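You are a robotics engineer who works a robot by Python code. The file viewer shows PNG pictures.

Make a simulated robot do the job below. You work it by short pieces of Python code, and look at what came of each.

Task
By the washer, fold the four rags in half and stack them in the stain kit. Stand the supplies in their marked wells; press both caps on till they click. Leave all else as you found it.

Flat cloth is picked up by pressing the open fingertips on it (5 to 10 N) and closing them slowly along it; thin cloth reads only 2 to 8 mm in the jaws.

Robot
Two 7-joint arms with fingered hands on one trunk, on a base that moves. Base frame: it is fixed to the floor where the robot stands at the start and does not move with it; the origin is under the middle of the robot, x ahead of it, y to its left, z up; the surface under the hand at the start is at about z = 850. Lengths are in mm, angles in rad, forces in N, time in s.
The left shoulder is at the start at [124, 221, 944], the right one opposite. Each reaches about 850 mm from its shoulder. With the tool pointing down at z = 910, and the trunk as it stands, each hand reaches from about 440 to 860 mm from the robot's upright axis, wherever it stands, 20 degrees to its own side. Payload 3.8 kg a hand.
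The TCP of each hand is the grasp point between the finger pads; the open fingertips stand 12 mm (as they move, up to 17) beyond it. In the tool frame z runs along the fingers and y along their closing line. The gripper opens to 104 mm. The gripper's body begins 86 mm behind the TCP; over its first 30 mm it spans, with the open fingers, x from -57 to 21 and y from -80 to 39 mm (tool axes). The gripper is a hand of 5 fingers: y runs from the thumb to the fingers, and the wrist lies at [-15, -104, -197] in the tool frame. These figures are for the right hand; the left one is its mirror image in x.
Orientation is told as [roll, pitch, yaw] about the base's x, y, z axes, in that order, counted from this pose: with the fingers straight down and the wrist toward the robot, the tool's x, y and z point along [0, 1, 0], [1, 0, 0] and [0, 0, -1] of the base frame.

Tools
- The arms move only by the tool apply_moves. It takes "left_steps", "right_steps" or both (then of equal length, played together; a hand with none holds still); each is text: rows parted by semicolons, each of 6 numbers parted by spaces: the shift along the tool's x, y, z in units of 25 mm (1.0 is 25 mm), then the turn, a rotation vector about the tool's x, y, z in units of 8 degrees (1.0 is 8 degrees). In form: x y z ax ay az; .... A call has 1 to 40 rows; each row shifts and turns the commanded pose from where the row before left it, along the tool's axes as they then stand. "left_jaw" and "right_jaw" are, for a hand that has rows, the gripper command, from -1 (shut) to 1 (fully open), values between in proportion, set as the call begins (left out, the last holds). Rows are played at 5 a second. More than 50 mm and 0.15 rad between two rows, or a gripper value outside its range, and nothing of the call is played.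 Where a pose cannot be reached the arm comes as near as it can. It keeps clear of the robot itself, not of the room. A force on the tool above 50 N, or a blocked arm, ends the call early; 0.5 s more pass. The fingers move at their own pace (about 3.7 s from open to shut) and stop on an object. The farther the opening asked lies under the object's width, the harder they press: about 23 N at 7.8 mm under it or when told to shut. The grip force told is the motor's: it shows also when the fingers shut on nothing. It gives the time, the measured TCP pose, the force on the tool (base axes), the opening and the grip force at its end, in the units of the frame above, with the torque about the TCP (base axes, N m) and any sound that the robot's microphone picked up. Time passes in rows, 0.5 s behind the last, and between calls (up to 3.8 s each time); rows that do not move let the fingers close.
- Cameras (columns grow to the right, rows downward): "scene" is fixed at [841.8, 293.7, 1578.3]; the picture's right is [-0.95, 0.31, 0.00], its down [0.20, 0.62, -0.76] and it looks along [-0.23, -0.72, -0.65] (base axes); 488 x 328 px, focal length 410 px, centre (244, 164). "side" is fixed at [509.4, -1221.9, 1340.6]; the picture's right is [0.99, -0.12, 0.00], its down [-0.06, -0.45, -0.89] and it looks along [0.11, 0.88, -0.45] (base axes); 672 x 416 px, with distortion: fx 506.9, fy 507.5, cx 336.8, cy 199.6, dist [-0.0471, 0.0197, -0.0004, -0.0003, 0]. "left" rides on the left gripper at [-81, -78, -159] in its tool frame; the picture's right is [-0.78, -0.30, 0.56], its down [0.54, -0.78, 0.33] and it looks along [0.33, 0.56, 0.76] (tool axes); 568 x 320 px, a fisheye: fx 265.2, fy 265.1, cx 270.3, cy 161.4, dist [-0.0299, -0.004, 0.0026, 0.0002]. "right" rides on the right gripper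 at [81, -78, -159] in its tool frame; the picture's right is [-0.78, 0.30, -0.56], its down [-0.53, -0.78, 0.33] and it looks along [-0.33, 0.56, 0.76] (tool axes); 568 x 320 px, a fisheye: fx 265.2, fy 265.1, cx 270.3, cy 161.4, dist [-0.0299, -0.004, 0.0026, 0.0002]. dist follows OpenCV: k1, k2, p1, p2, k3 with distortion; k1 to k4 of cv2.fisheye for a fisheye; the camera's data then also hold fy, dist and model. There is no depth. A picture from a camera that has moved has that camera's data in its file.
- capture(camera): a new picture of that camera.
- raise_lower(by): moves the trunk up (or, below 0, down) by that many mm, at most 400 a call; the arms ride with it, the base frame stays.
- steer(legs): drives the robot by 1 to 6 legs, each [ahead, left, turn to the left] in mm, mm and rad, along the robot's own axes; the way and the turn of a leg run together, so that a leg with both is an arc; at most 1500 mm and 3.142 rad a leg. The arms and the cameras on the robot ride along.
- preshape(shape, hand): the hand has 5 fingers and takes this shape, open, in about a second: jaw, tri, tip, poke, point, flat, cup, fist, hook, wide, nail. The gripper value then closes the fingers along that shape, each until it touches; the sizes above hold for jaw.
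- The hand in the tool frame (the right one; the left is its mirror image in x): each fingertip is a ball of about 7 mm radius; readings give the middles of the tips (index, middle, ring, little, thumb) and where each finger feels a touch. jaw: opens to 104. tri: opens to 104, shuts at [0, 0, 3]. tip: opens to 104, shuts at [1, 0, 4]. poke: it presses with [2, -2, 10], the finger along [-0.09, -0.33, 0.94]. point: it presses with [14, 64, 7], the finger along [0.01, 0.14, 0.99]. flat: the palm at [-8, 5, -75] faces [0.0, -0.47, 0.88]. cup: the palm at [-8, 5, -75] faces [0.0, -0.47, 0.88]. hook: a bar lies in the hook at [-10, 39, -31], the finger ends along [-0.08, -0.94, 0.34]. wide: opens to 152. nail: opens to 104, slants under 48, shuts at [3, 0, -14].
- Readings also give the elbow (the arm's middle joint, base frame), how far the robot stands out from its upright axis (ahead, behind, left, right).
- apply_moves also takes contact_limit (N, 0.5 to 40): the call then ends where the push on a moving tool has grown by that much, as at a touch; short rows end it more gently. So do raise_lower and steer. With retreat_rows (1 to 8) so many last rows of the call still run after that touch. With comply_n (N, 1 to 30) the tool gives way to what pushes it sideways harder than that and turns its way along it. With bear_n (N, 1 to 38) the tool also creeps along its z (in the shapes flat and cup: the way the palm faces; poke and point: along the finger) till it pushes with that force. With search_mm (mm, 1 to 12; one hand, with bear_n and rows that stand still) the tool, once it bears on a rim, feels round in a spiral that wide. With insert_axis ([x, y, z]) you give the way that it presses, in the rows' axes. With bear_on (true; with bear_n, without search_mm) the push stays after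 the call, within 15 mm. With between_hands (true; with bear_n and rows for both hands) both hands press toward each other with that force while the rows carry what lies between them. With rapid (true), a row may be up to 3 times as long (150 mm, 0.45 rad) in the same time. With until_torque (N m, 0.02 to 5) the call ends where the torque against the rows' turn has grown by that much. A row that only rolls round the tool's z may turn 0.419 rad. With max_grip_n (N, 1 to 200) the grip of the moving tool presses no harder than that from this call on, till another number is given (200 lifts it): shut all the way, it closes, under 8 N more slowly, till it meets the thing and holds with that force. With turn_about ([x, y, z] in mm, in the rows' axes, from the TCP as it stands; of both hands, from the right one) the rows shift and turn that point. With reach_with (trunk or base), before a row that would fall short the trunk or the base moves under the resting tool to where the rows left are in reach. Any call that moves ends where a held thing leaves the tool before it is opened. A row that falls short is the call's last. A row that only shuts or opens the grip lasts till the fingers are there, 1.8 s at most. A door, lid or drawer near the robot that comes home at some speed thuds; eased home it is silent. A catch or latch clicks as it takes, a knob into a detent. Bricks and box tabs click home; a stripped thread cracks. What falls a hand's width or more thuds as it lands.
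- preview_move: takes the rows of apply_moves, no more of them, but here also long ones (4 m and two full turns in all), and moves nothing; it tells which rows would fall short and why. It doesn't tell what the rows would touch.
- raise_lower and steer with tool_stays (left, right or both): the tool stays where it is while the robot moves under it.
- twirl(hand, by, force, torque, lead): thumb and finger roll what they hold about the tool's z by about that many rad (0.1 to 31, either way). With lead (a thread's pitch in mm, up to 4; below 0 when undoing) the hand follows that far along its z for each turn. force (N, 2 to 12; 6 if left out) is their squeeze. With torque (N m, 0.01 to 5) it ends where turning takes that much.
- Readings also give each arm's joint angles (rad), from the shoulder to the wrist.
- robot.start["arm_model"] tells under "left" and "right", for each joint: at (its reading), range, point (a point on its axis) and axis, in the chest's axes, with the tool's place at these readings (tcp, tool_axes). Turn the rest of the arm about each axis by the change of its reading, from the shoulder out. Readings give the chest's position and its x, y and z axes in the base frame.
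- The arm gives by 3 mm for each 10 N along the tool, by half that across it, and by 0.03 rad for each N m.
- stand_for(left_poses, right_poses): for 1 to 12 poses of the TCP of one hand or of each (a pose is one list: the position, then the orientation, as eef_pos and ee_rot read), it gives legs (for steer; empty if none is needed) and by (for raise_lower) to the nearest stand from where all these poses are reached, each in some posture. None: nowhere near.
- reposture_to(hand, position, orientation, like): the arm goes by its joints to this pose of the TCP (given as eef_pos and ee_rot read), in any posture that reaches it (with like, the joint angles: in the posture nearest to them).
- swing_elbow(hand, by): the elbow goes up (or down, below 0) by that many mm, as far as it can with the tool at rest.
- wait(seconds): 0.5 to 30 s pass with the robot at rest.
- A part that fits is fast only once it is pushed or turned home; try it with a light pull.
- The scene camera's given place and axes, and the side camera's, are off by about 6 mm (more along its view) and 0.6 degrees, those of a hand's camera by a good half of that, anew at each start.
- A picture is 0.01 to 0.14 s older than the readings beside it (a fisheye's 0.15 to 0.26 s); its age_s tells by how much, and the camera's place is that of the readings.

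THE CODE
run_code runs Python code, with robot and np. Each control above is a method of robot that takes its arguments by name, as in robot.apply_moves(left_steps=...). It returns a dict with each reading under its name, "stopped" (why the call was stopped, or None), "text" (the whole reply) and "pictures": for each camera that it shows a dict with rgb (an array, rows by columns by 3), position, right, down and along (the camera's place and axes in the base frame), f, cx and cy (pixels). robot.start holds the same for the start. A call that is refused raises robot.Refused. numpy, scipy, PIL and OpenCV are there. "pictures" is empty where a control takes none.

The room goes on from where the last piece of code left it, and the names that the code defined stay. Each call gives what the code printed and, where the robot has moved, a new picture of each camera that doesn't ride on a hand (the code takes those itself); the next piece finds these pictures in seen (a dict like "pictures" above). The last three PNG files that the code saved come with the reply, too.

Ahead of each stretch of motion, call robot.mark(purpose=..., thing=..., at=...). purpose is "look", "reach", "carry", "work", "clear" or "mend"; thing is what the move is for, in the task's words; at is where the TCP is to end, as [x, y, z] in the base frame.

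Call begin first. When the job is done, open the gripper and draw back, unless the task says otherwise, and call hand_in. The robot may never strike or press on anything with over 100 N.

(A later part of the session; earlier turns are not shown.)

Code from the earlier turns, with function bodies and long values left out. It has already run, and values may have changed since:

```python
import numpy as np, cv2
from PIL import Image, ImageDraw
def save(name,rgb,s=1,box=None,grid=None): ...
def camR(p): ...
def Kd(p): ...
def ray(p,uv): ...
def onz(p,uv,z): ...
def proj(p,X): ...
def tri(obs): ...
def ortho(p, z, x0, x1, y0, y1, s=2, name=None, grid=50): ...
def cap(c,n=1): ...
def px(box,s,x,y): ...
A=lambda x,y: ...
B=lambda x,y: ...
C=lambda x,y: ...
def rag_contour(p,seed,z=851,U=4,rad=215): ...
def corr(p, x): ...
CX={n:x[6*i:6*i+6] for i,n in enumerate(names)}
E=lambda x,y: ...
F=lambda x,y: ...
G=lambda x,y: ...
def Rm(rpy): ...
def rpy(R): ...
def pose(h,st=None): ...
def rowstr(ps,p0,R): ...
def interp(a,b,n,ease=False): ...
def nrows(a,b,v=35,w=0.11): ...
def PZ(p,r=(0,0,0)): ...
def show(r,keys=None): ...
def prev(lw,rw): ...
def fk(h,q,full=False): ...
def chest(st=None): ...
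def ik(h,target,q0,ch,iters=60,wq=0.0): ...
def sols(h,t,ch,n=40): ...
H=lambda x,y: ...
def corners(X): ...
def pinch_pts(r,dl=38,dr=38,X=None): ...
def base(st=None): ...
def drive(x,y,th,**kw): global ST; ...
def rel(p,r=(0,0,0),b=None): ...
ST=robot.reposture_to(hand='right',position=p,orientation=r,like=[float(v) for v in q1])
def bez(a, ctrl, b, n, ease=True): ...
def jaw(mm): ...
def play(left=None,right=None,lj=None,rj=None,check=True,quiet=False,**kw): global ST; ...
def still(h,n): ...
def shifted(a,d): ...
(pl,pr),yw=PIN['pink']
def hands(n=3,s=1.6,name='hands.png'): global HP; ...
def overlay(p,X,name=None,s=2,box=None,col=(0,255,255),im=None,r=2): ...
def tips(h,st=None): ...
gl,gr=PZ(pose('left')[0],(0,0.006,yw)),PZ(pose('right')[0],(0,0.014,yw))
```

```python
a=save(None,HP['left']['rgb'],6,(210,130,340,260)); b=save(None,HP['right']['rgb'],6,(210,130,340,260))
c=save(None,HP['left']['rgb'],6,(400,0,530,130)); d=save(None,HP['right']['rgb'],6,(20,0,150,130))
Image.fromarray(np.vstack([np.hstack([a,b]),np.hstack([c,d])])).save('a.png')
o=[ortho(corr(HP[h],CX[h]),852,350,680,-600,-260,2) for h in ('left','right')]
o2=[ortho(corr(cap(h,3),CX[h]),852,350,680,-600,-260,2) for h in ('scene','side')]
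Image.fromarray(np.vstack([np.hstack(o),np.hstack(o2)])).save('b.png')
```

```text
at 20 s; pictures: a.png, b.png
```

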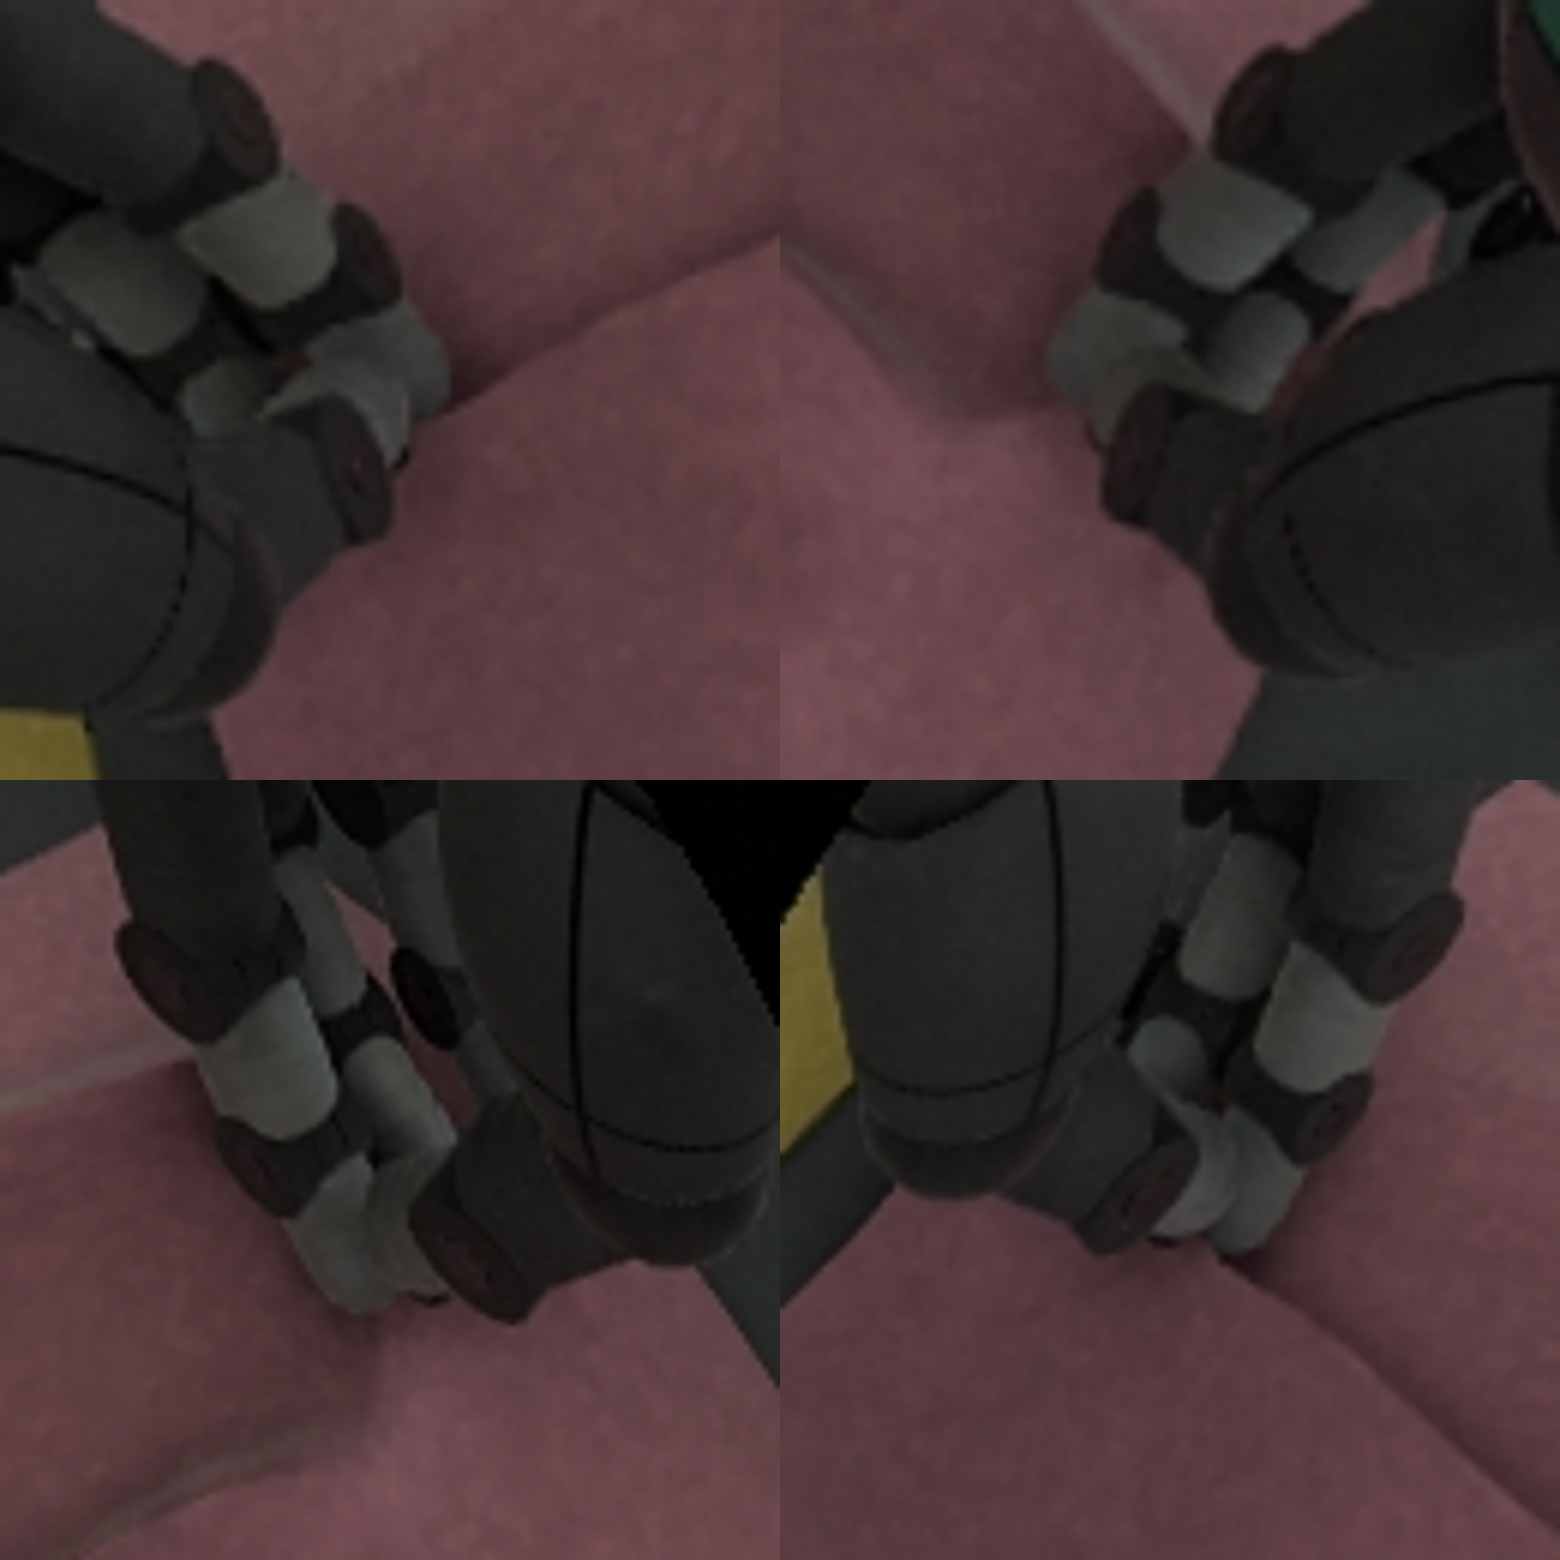

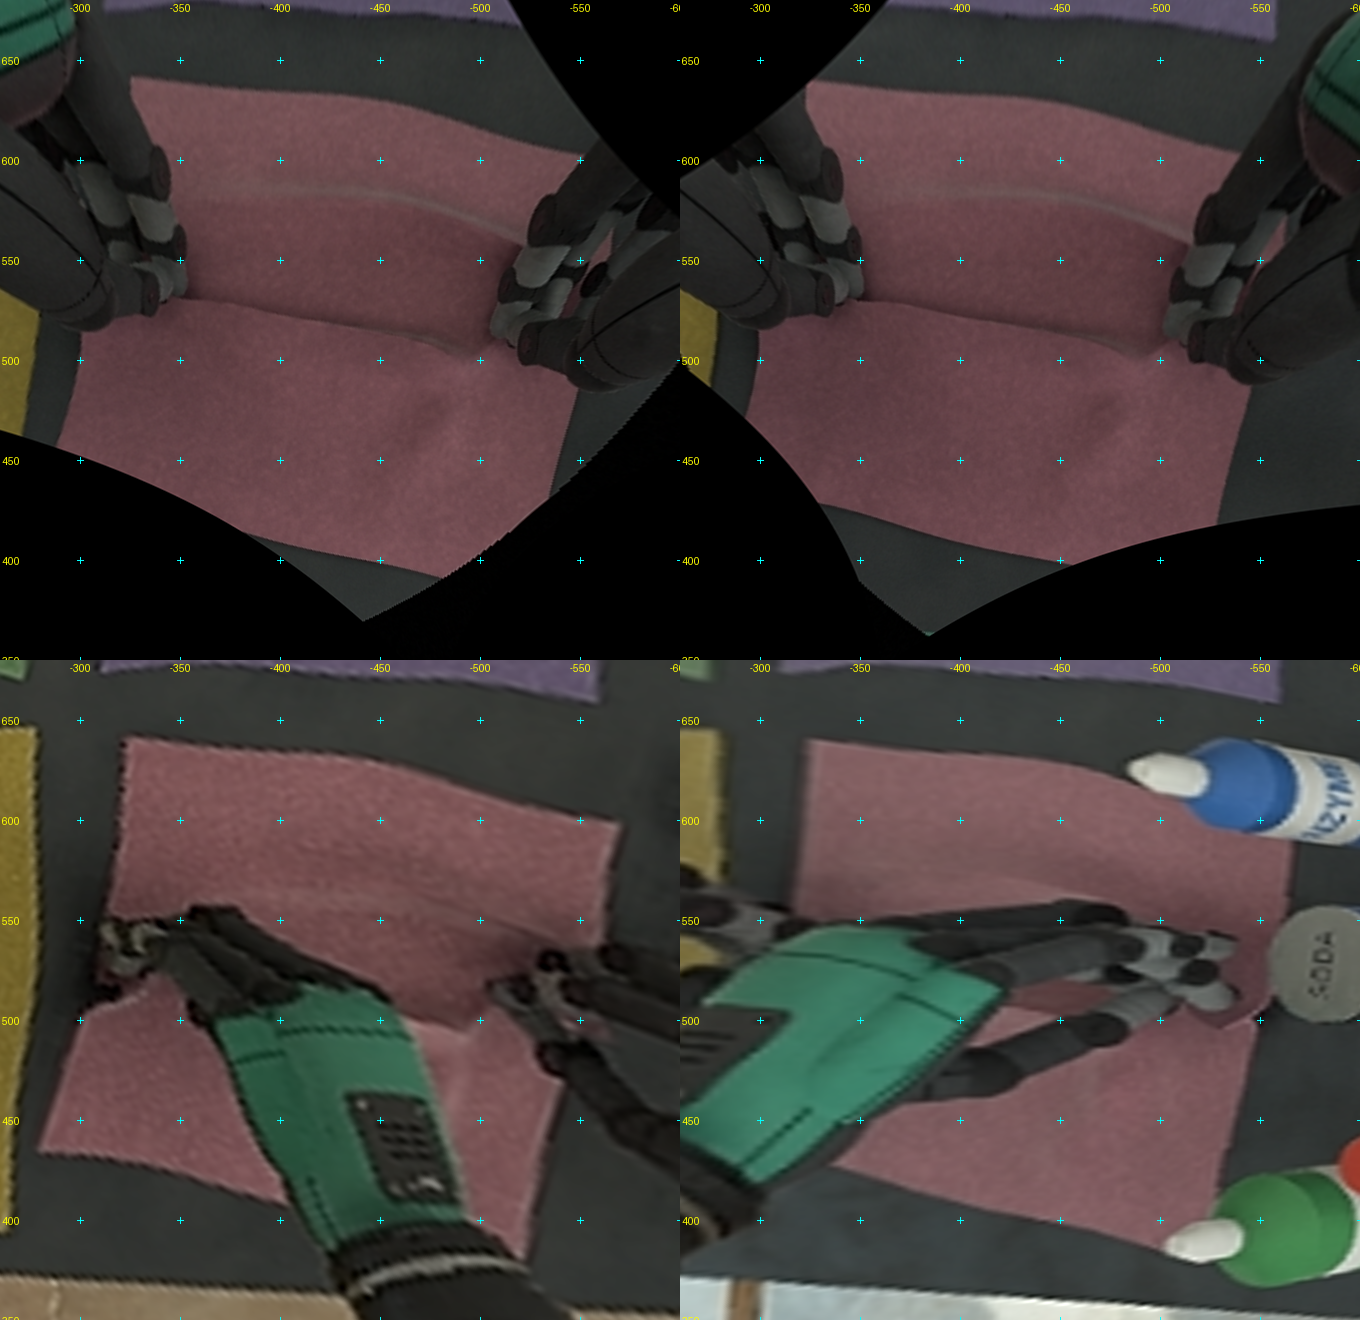

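```python
robot.mark(purpose='work',thing='pink rag',at=[503,-510,897])
play(interp(pose('left'),shifted(pose('left'),(0,0,35)),4),interp(pose('right'),shifted(pose('right'),(0,0,35)),4))
print([l for l in ST['text'].split('\n') if 'touch' in l or 'finger' in l])
hands()
save('a.png',cap('side',3)['rgb'],4,(170,130,420,330))
```

```text
t 21.4 stopped: stopped in row 4 (left hand): the held thing left the tool; the commanded pose is now the measured one
left [518.8, -341.3, 886.3] [0.0, 0.005, -0.097] F [0.1, 0.2, 0.1] T [-0.01, 0.03, -0.01] w 0.0 g 0.1 q [1.527, 0.791, -1.468, 2.028, 0.813, -1.368, 1.253] el [299.0, -8.9, 1082.0]
right [502.0, -510.8, 885.1] [0.002, 0.01, -0.089] F [0.1, 0.0, -0.5] T [0.03, -0.01, 0.01] w 7.8 g 22.9 q [1.518, 0.745, -1.464, 2.028, 0.796, -1.435, 1.33] el [254.2, -812.9, 1078.2]
{"left joints allow a turn about the tool's z of": [3.665, -2.094], "right joints allow a turn about the tool's z of": [1.92, -3.84], 'trunk travel left (down, up)': [-205.0, 251.0], 'robot x, y, heading': [-7.3, -400.9, -0.063], 'stands out': [570.0, 320.0, 470.0, 460.0], 'chest position': [11.9, -398.8, 1131.7], 'stopped in row 4 (left hand)': 'the held thing left the tool; the commanded pose is now the measured one'}
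['left_fingertips: [[-5.7, 8.5, 4.5], [10.6, 7.9, 4.0], [26.5, 3.5, 0.6], [42.9, 18.8, -12.0], [0.5, -1.8, 3.2]]', 'right_fingertips: [[6.2, 8.0, 2.5], [-10.4, 11.7, 2.4], [-26.3, 8.4, 0.0], [-43.0, 35.9, -12.2], [-0.9, 6.0, -4.1]]']
at 22 s; pictures: scene, side, hands.png, a.png
```

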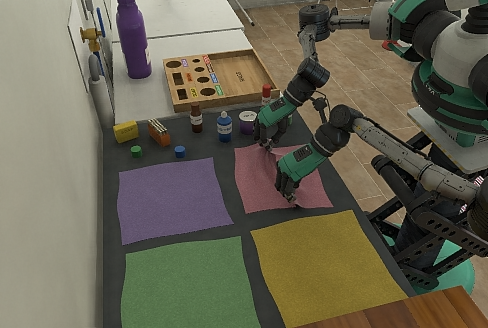

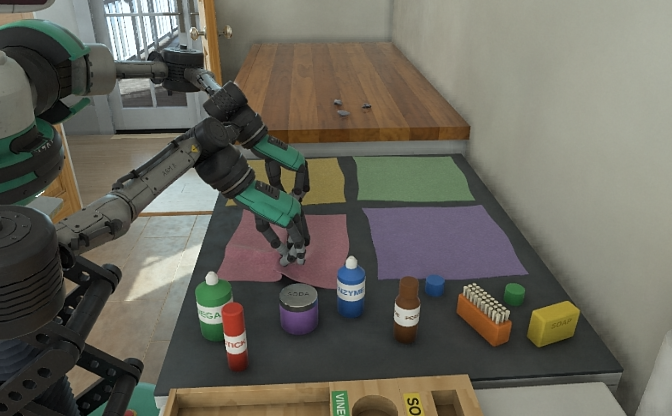

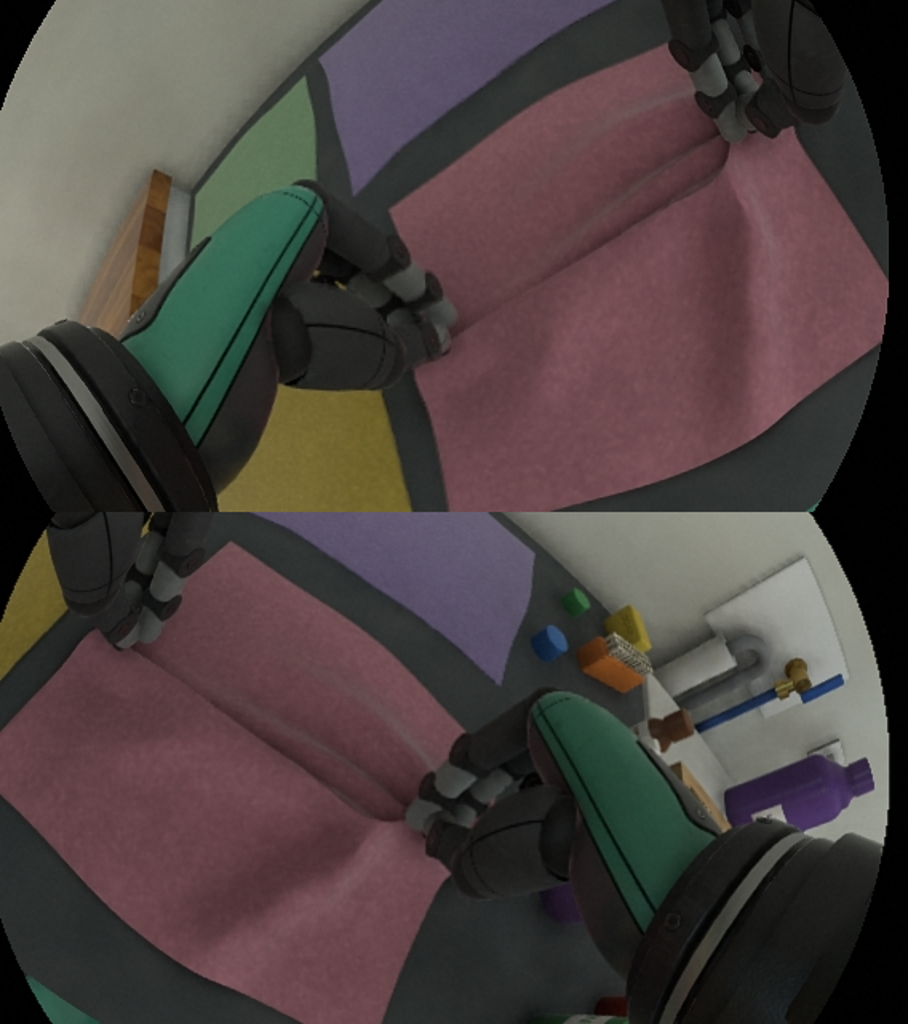

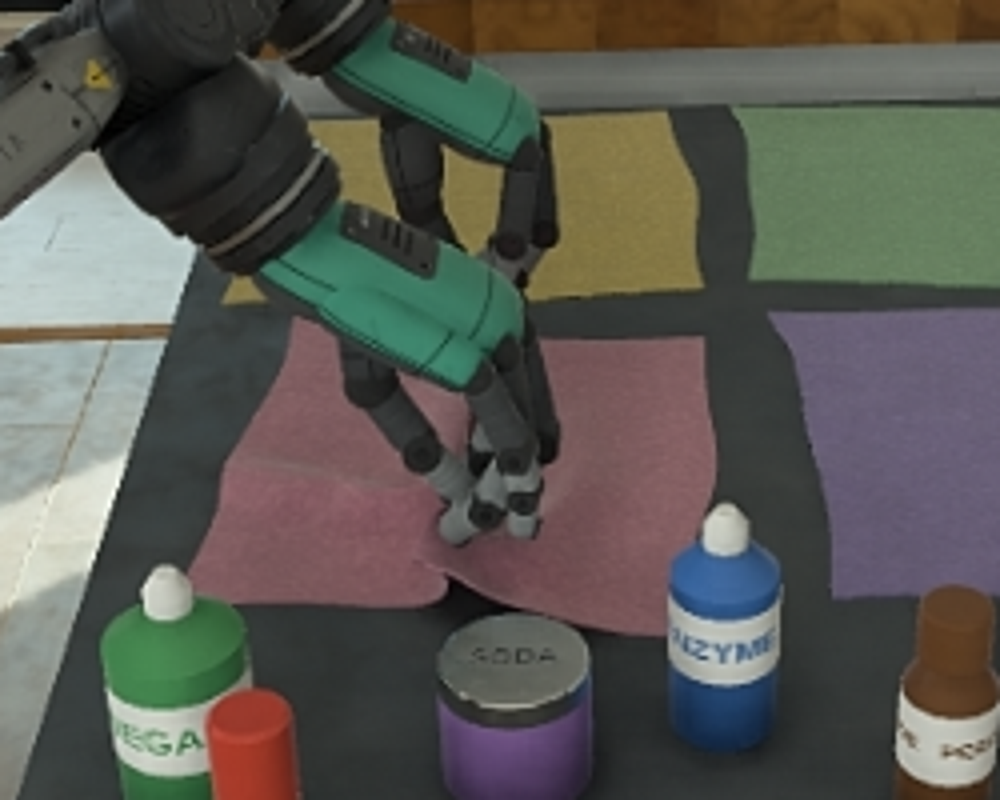

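```python
sc=corr(cap('scene',8),CX['scene'])
save('a.png',sc['rgb'],10,(225,125,345,225),10)
o=[ortho(corr(HP[h],CX[h]),852,350,680,-600,-260,2) for h in ('left','right')]
o2=[ortho(p,852,350,680,-600,-260,2) for p in (sc,corr(cap('side',4),CX['side']))]
Image.fromarray(np.vstack([np.hstack(o),np.hstack(o2)])).save('b.png')
def boost(im,g=2.2):
    a=np.array(im).astype(float); m=a.mean(2,keepdims=True); return np.clip((a-45)*g+40,0,255).astype(np.uint8)
a=boost(save(None,HP['left']['rgb'],3,(220,0,560,260))); b=boost(save(None,HP['right']['rgb'],3,(0,0,340,260)))
Image.fromarray(np.vstack([a,b])).save('c.png')
```

```text
at 22 s; pictures: a.png, b.png, c.png
```

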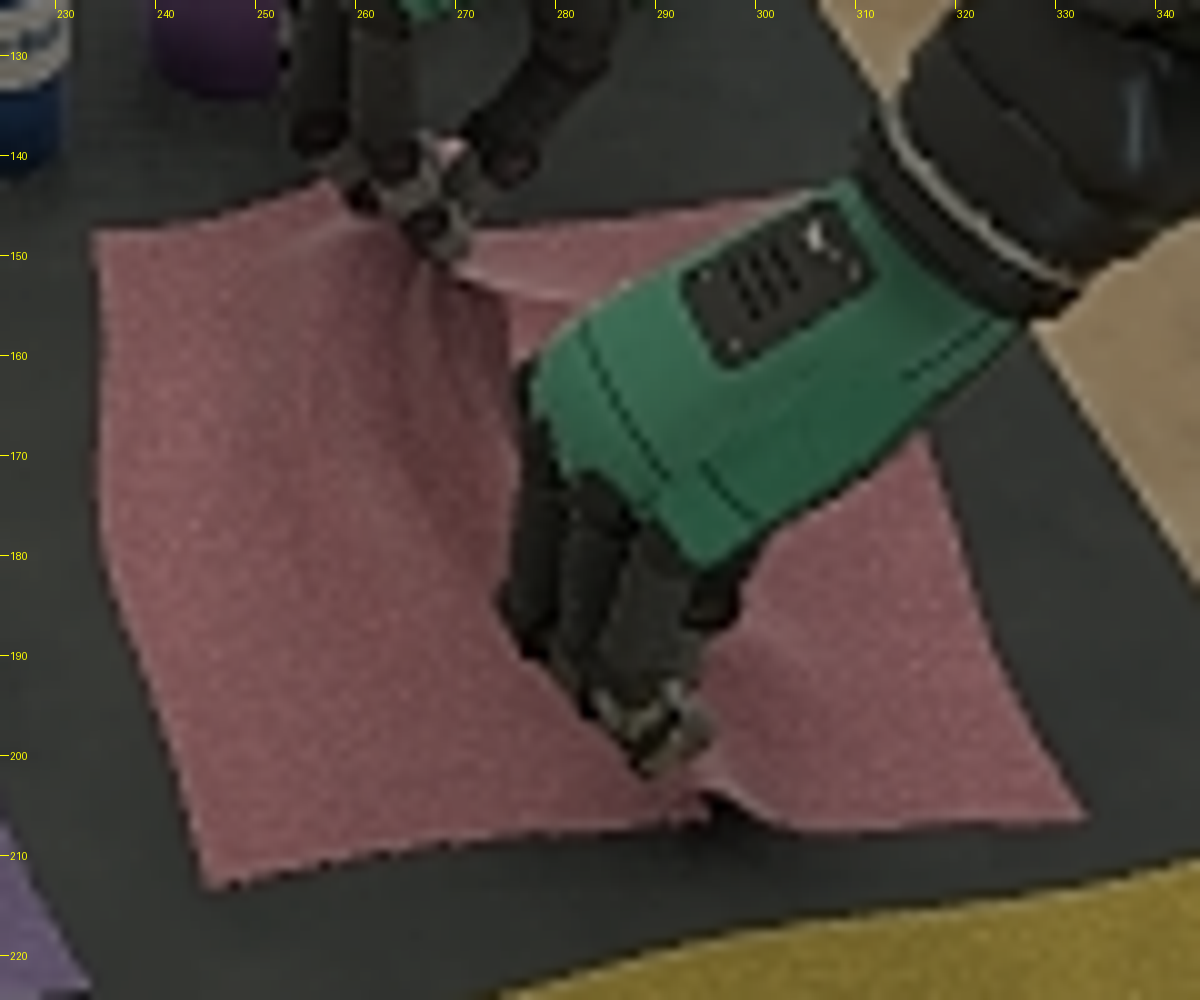

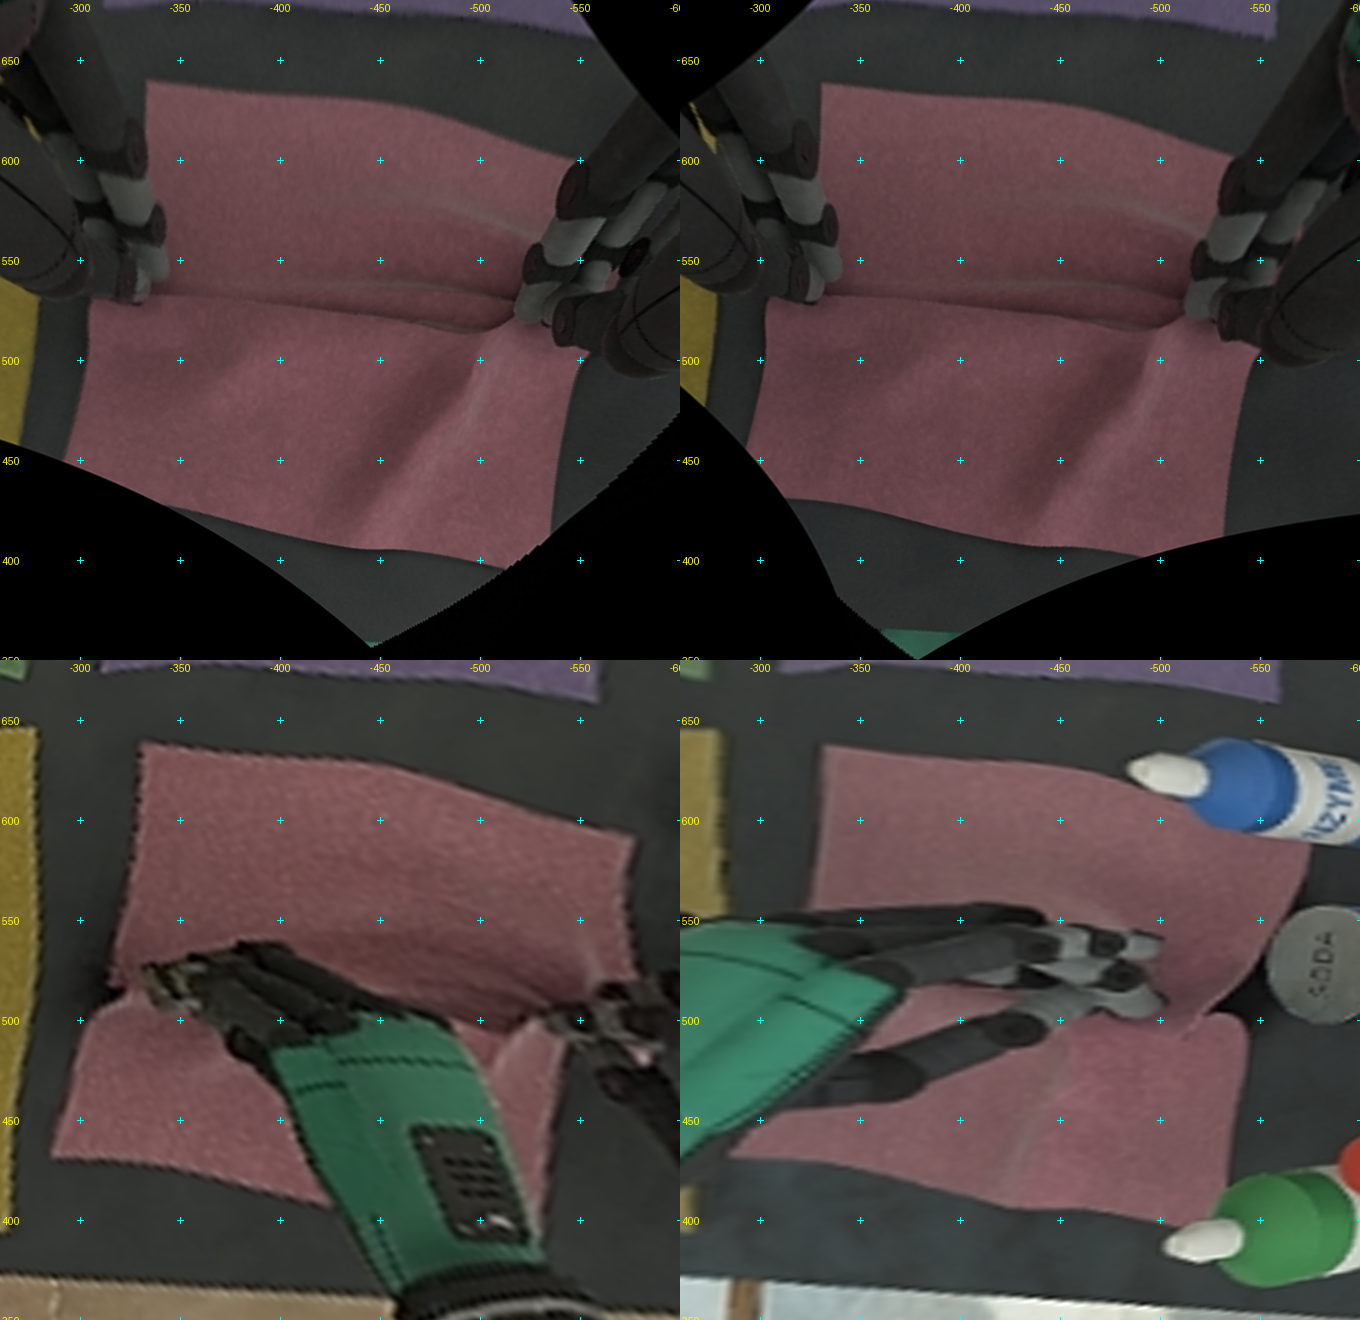

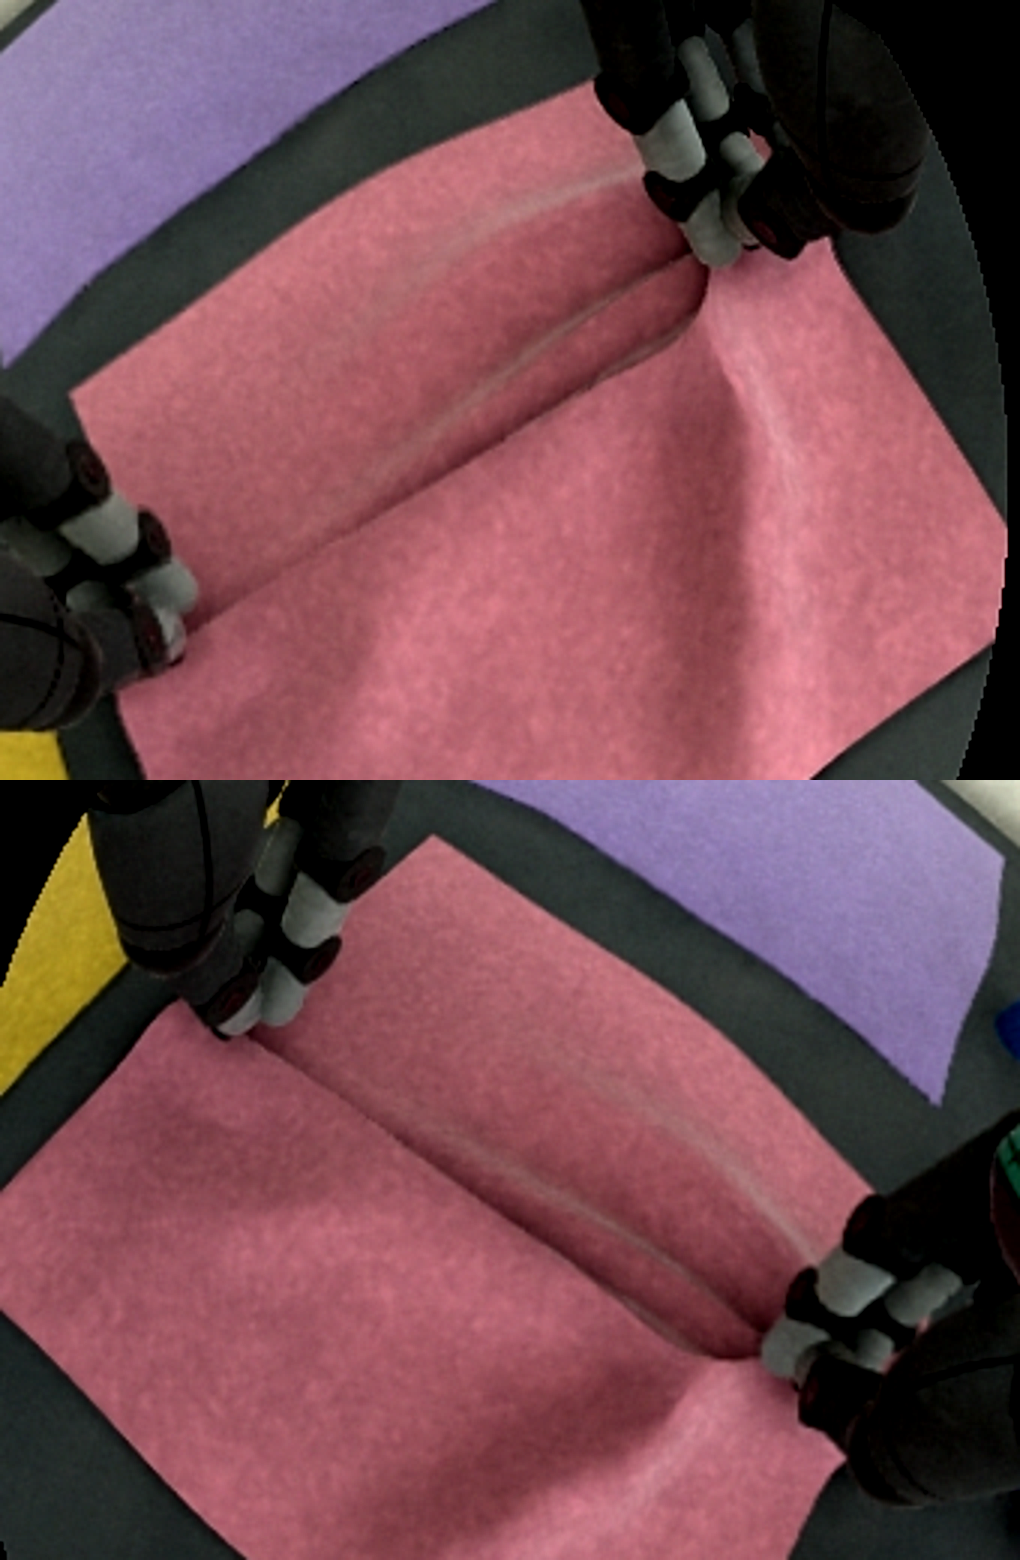

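```python
robot.mark(purpose='mend',thing='pink rag',at=[534,-351,862])
a=pose('left'); g1=PZ((534,-351,886),(0,0,yw)); g2=PZ((534,-351,867),(0,0,yw))
play(interp(a,g1,10)+interp(g1,g2,3),None,jaw(66))
play(still('left',5),None,bear_n=8,check=False)
print([l for l in ST['text'].split('\n') if 'touch' in l or 'finger' in l])
hands()
save('a.png',cap('scene',4)['rgb'],8,(225,125,345,225),10)
```

```text
t 24.7 stopped: None
left [533.8, -350.4, 867.7] [-0.002, -0.003, -0.096] F [-0.1, 0.0, 0.3] T [0.0, 0.01, 0.01] w 63.6 g 0.1 q [1.494, 0.74, -1.482, 1.953, 0.766, -1.332, 1.251] el [305.2, -21.1, 1072.0]
{"left joints allow a turn about the tool's z of": [3.665, -2.094], 'trunk travel left (down, up)': [-205.0, 251.0], 'robot x, y, heading': [-7.3, -400.9, -0.063], 'stands out': [610.0, 320.0, 460.0, 460.0], 'chest position': [11.9, -398.8, 1131.7]}
t 26.2 stopped: None
left [534.4, -350.7, 862.0] [0.0, -0.007, -0.094] F [1.0, -0.1, 9.5] T [0.11, 0.17, 0.06] w 66.9 g 0.1 q [1.482, 0.737, -1.485, 1.946, 0.749, -1.323, 1.255] el [305.2, -21.9, 1068.9]
{'left_mean force': [0.62, 0.01, 4.99], 'right_mean force': [-0.02, -0.01, -0.36], "left joints allow a turn about the tool's z of": [3.665, -2.094], 'trunk travel left (down, up)': [-205.0, 251.0], 'robot x, y, heading': [-7.3, -400.9, -0.063], 'stands out': [610.0, 320.0, 460.0, 460.0], 'chest position': [11.1, -398.7, 1131.9]}
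['left_fingertips: [[-6.5, 40.2, 3.7], [10.5, 40.3, 3.8], [28.1, 40.9, 1.2], [42.9, 41.6, -11.8], [0.6, -41.5, 2.7]]', 'right_fingertips: [[8.5, 4.6, 3.5], [-10.4, 11.7, 2.4], [-27.3, 6.0, -0.1], [-43.0, 35.9, -12.2], [-0.9, 6.0, -4.1]]']
at 26 s; pictures: scene, side, hands.png, a.png
```

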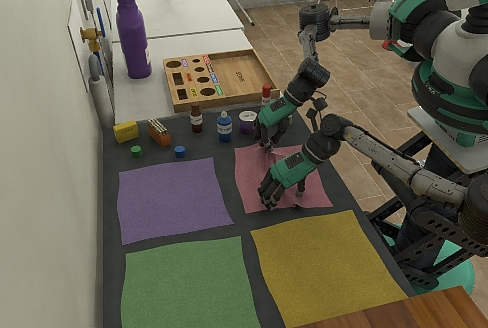

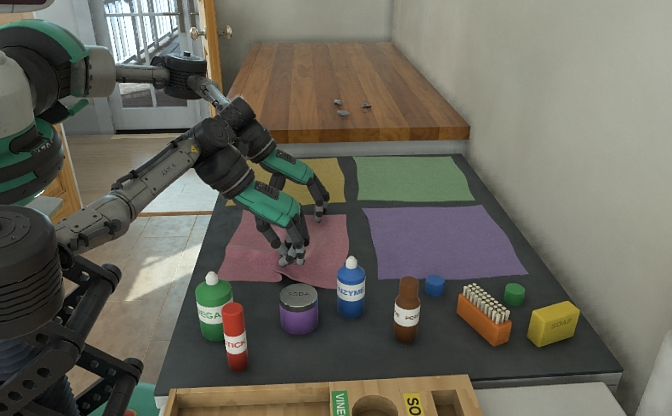

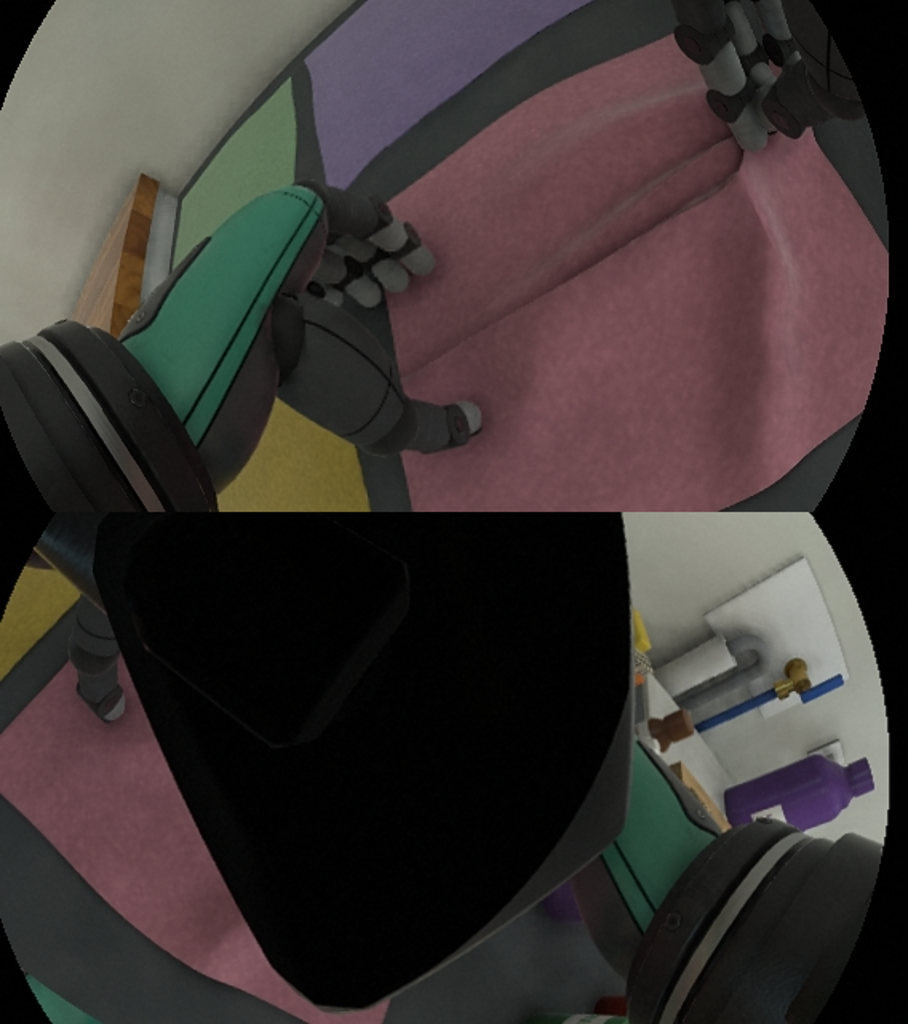

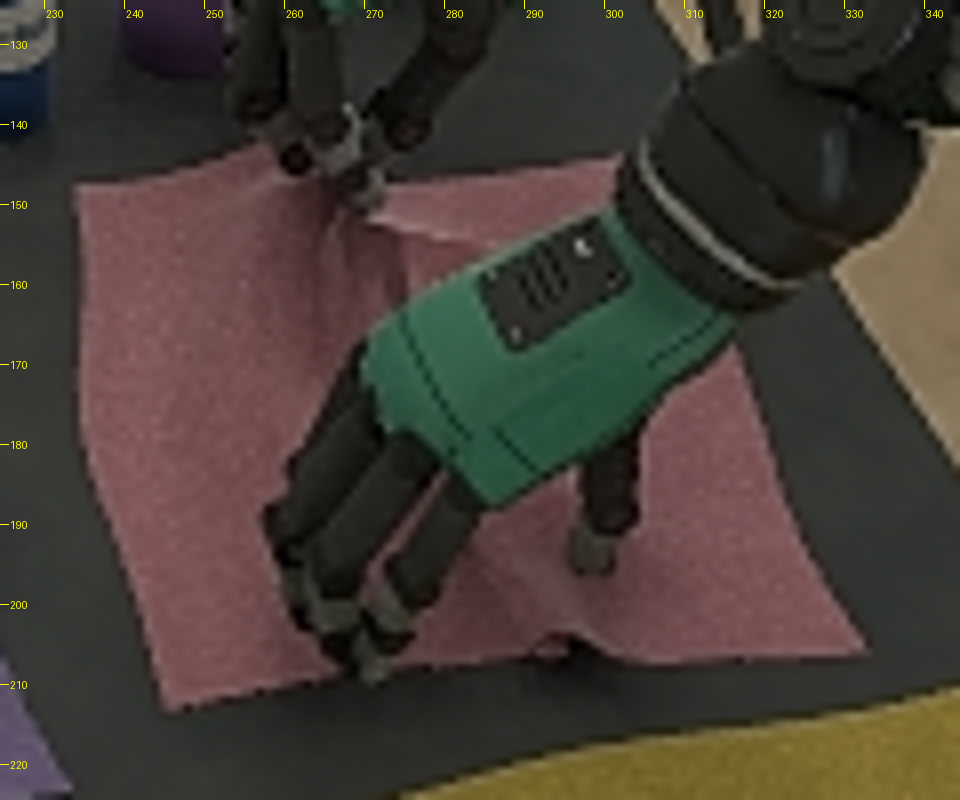

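```python
def ft(): print([l for l in ST['text'].split('\n') if 'touch' in l or 'finger' in l])
gl=PZ(pose('left')[0],(0,0.002,yw))
play([gl]*8,None,jaw(28),bear_n=7,check=False); ft()
hands(name='h.png')
a=boost(save(None,HP['left']['rgb'],5,(190,90,400,300)))
b=np.array(save(None,cap('scene',4)['rgb'],10.5,(235,125,335,225)))
Image.fromarray(np.hstack([a,b])).save('a.png')
```

```text
t 28.3 stopped: None
left [536.0, -350.9, 861.6] [-0.002, -0.003, -0.096] F [4.0, -0.6, 7.3] T [0.02, -0.19, -0.05] w 24.0 g 0.1 q [1.48, 0.735, -1.482, 1.939, 0.754, -1.321, 1.248] el [304.9, -22.1, 1067.9]
{'left_mean force': [2.8, -0.36, 6.46], 'right_mean force': [0.02, 0.0, -0.24], "left joints allow a turn about the tool's z of": [3.665, -2.094], 'trunk travel left (down, up)': [-205.0, 251.0], 'robot x, y, heading': [-7.3, -400.9, -0.063], 'stands out': [600.0, 320.0, 460.0, 460.0], 'chest position': [11.7, -399.2, 1131.9]}
['left_fingertips: [[-6.2, 8.7, 2.2], [11.3, 28.0, 2.6], [26.7, 14.0, -0.7], [43.1, 16.2, -11.4], [0.1, -12.7, 1.0]]', 'right_fingertips: [[8.5, 4.6, 3.5], [-10.4, 11.7, 2.4], [-27.3, 6.0, -0.1], [-43.0, 35.9, -12.2], [-0.9, 6.0, -4.1]]']
at 29 s; pictures: scene, side, h.png
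```

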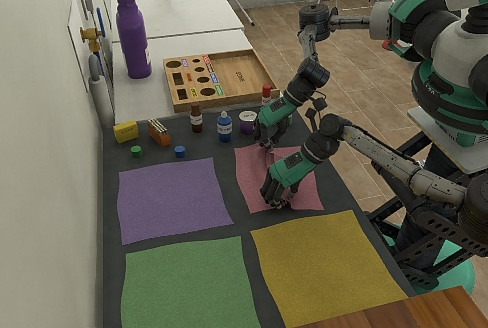

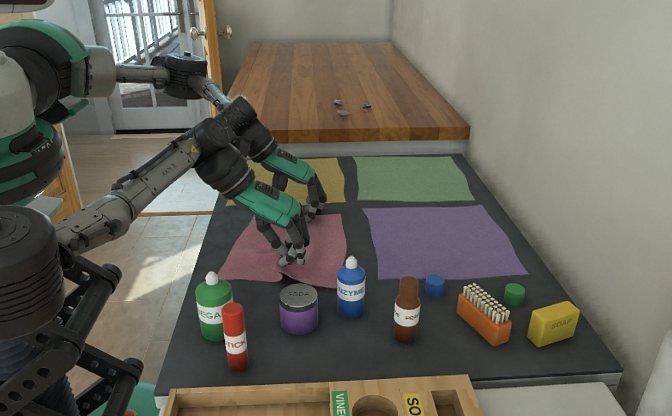

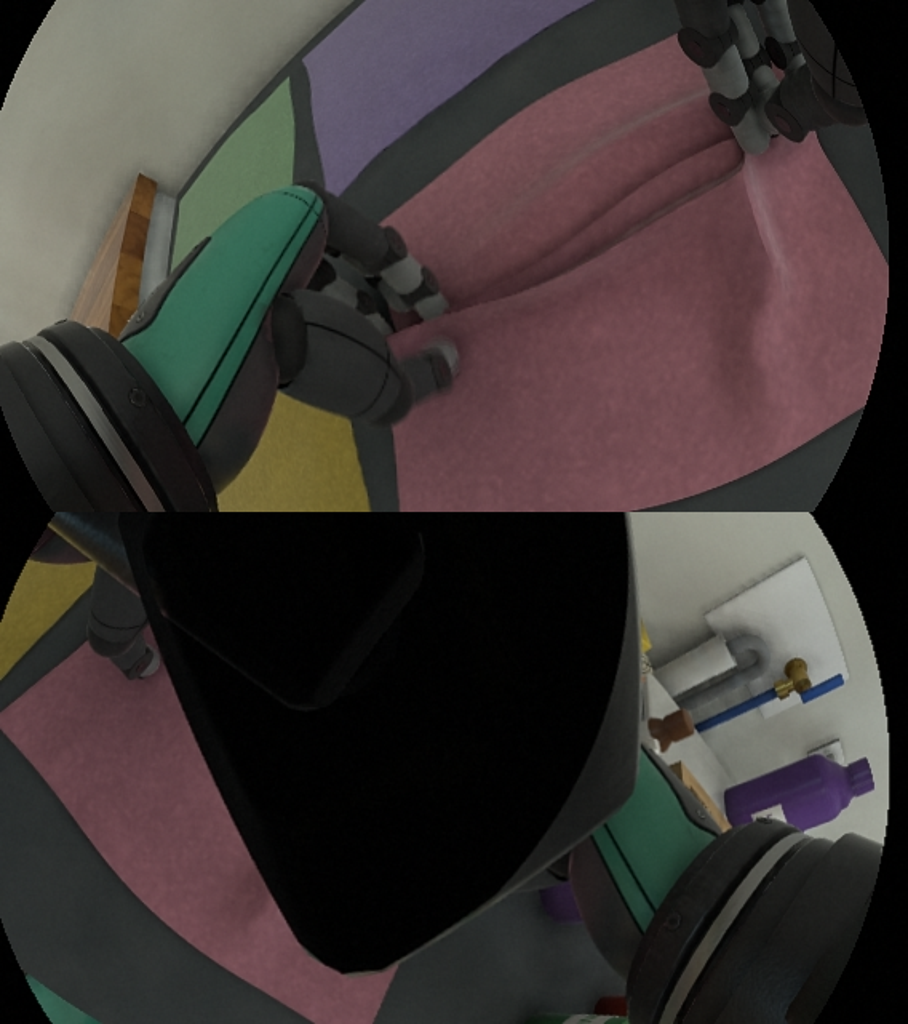

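```python
play(still('left',8),None,-1,bear_n=3,check=False); ft()
hands(name='h.png')
a=boost(save(None,HP['left']['rgb'],5,(190,90,400,300)))
b=np.array(save(None,cap('scene',4)['rgb'],10.5,(235,125,335,225)))
Image.fromarray(np.hstack([a,b])).save('a.png')
```

```text
t 31.9 stopped: None
left [533.9, -350.3, 862.7] [-0.003, 0.009, -0.094] F [0.1, 0.5, 3.2] T [0.0, 0.03, 0.0] w 0.9 g 22.8 q [1.482, 0.735, -1.477, 1.939, 0.771, -1.328, 1.244] el [305.0, -21.8, 1069.2]
{'left_mean force': [0.48, 0.27, 3.03], 'right_mean force': [0.04, 0.12, -0.12], "left joints allow a turn about the tool's z of": [3.665, -2.094], 'trunk travel left (down, up)': [-205.0, 251.0], 'robot x, y, heading': [-7.3, -400.9, -0.063], 'stands out': [600.0, 320.0, 460.0, 460.0], 'chest position': [11.6, -399.0, 1131.9]}
['left_fingertips: [[-7.7, 4.7, 4.8], [12.0, 17.5, 2.6], [28.5, 8.2, 0.1], [43.9, 8.1, -11.7], [1.4, -6.1, 3.5]]', 'right_fingertips: [[8.5, 4.6, 3.5], [-11.2, 10.4, 2.3], [-27.3, 6.0, -0.1], [-43.0, 35.9, -12.2], [-0.9, 6.0, -4.1]]']
at 32 s; pictures: scene, side, h.png
```

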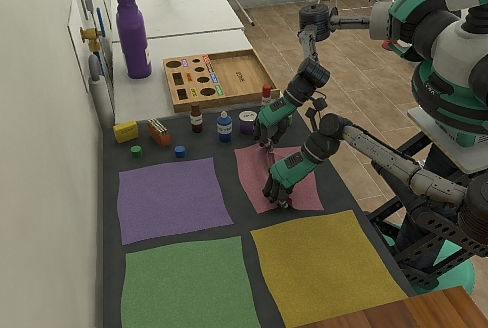

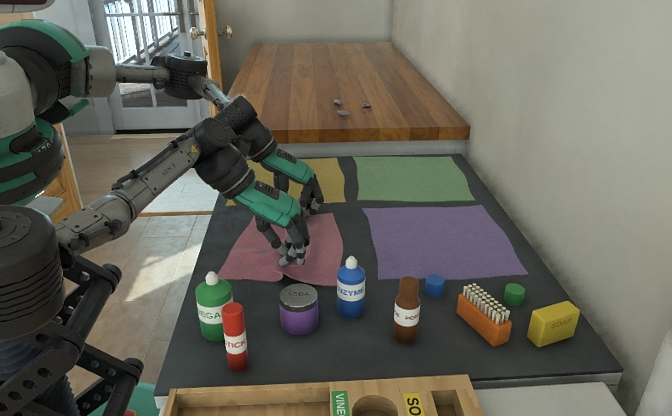

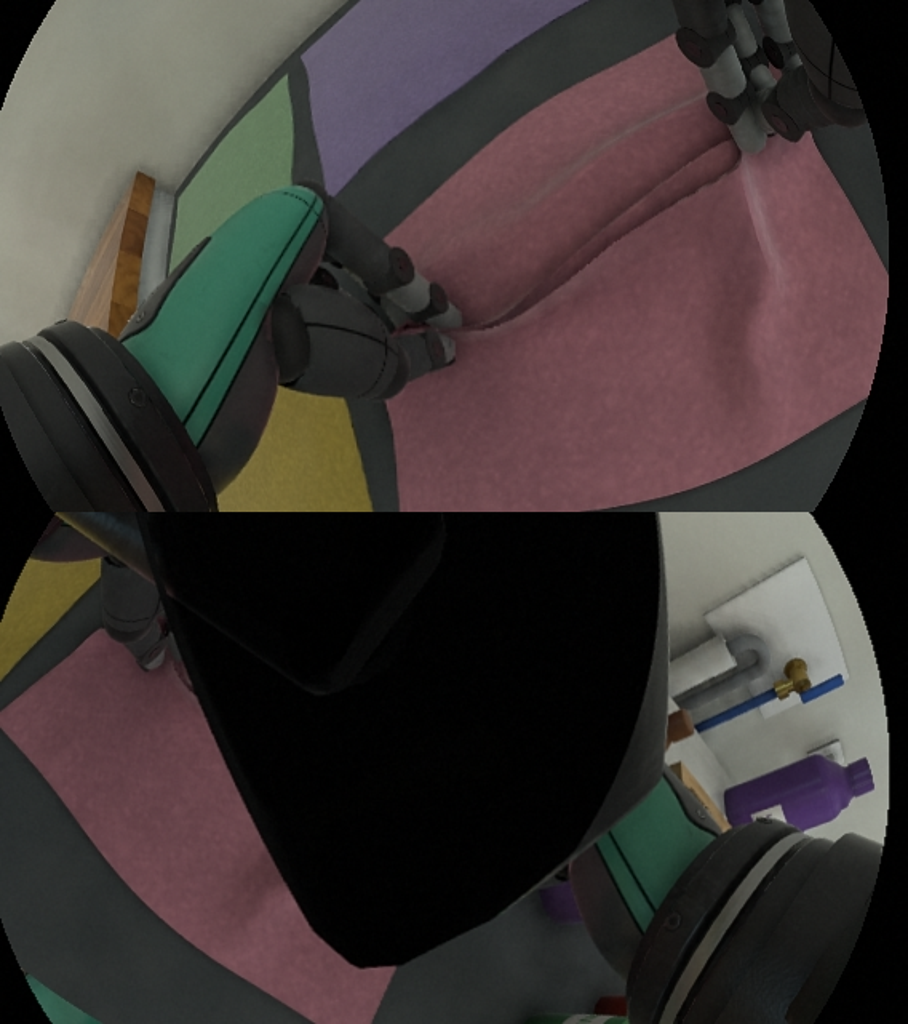

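```python
robot.mark(purpose='work',thing='pink rag',at=[505,-511,1010])
a,b=pose('left'),pose('right')
l1=PZ((528,-348,895),(0,0,yw)); r1=PZ((503,-511,895),(0,0,yw))
l2=PZ((520,-347,1010),(0,0,yw)); r2=PZ((505,-511,1010),(0,0,yw))
play(interp(a,l1,4)+interp(l1,l2,8),interp(b,r1,4)+interp(r1,r2,8)); ft()
hands(name='h.png')
a=save(None,cap('side',3)['rgb'],4,(170,60,420,310)); b=save(None,cap('scene',4)['rgb'],6.25,(200,60,360,220))
Image.fromarray(np.hstack([a,b])).save('a.png')
```

```text
t 34.7 stopped: None
left [519.9, -347.7, 1009.8] [0.006, 0.0, -0.094] F [0.2, -0.6, 0.0] T [0.0, 0.03, 0.01] w 0.6 g 22.9 q [1.7, 0.731, -1.288, 1.99, 1.045, -1.578, 1.154] el [313.0, -23.0, 1125.0]
right [504.7, -511.4, 1009.7] [0.0, 0.003, -0.089] F [-0.1, 0.5, -0.2] T [0.01, -0.02, 0.01] w 4.5 g 23.0 q [1.705, 0.712, -1.292, 1.997, 1.037, -1.618, 1.223] el [265.3, -805.9, 1126.1]
{"left joints allow a turn about the tool's z of": [3.491, -2.443], "right joints allow a turn about the tool's z of": [2.269, -3.491], 'trunk travel left (down, up)': [-205.0, 251.0], 'robot x, y, heading': [-7.3, -400.9, -0.063], 'stands out': [580.0, 320.0, 460.0, 460.0], 'chest position': [11.8, -399.1, 1131.7]}
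['left_fingertips: [[-7.7, 4.7, 4.8], [12.0, 17.5, 2.6], [28.5, 8.2, 0.1], [43.9, 8.1, -11.7], [1.4, -6.1, 3.5]]', 'right_fingertips: [[8.5, 4.6, 3.5], [-11.2, 10.4, 2.3], [-27.3, 6.0, -0.1], [-43.0, 35.9, -12.2], [-0.9, 6.0, -4.1]]']
at 36 s; pictures: scene, side, h.png, a.png
```

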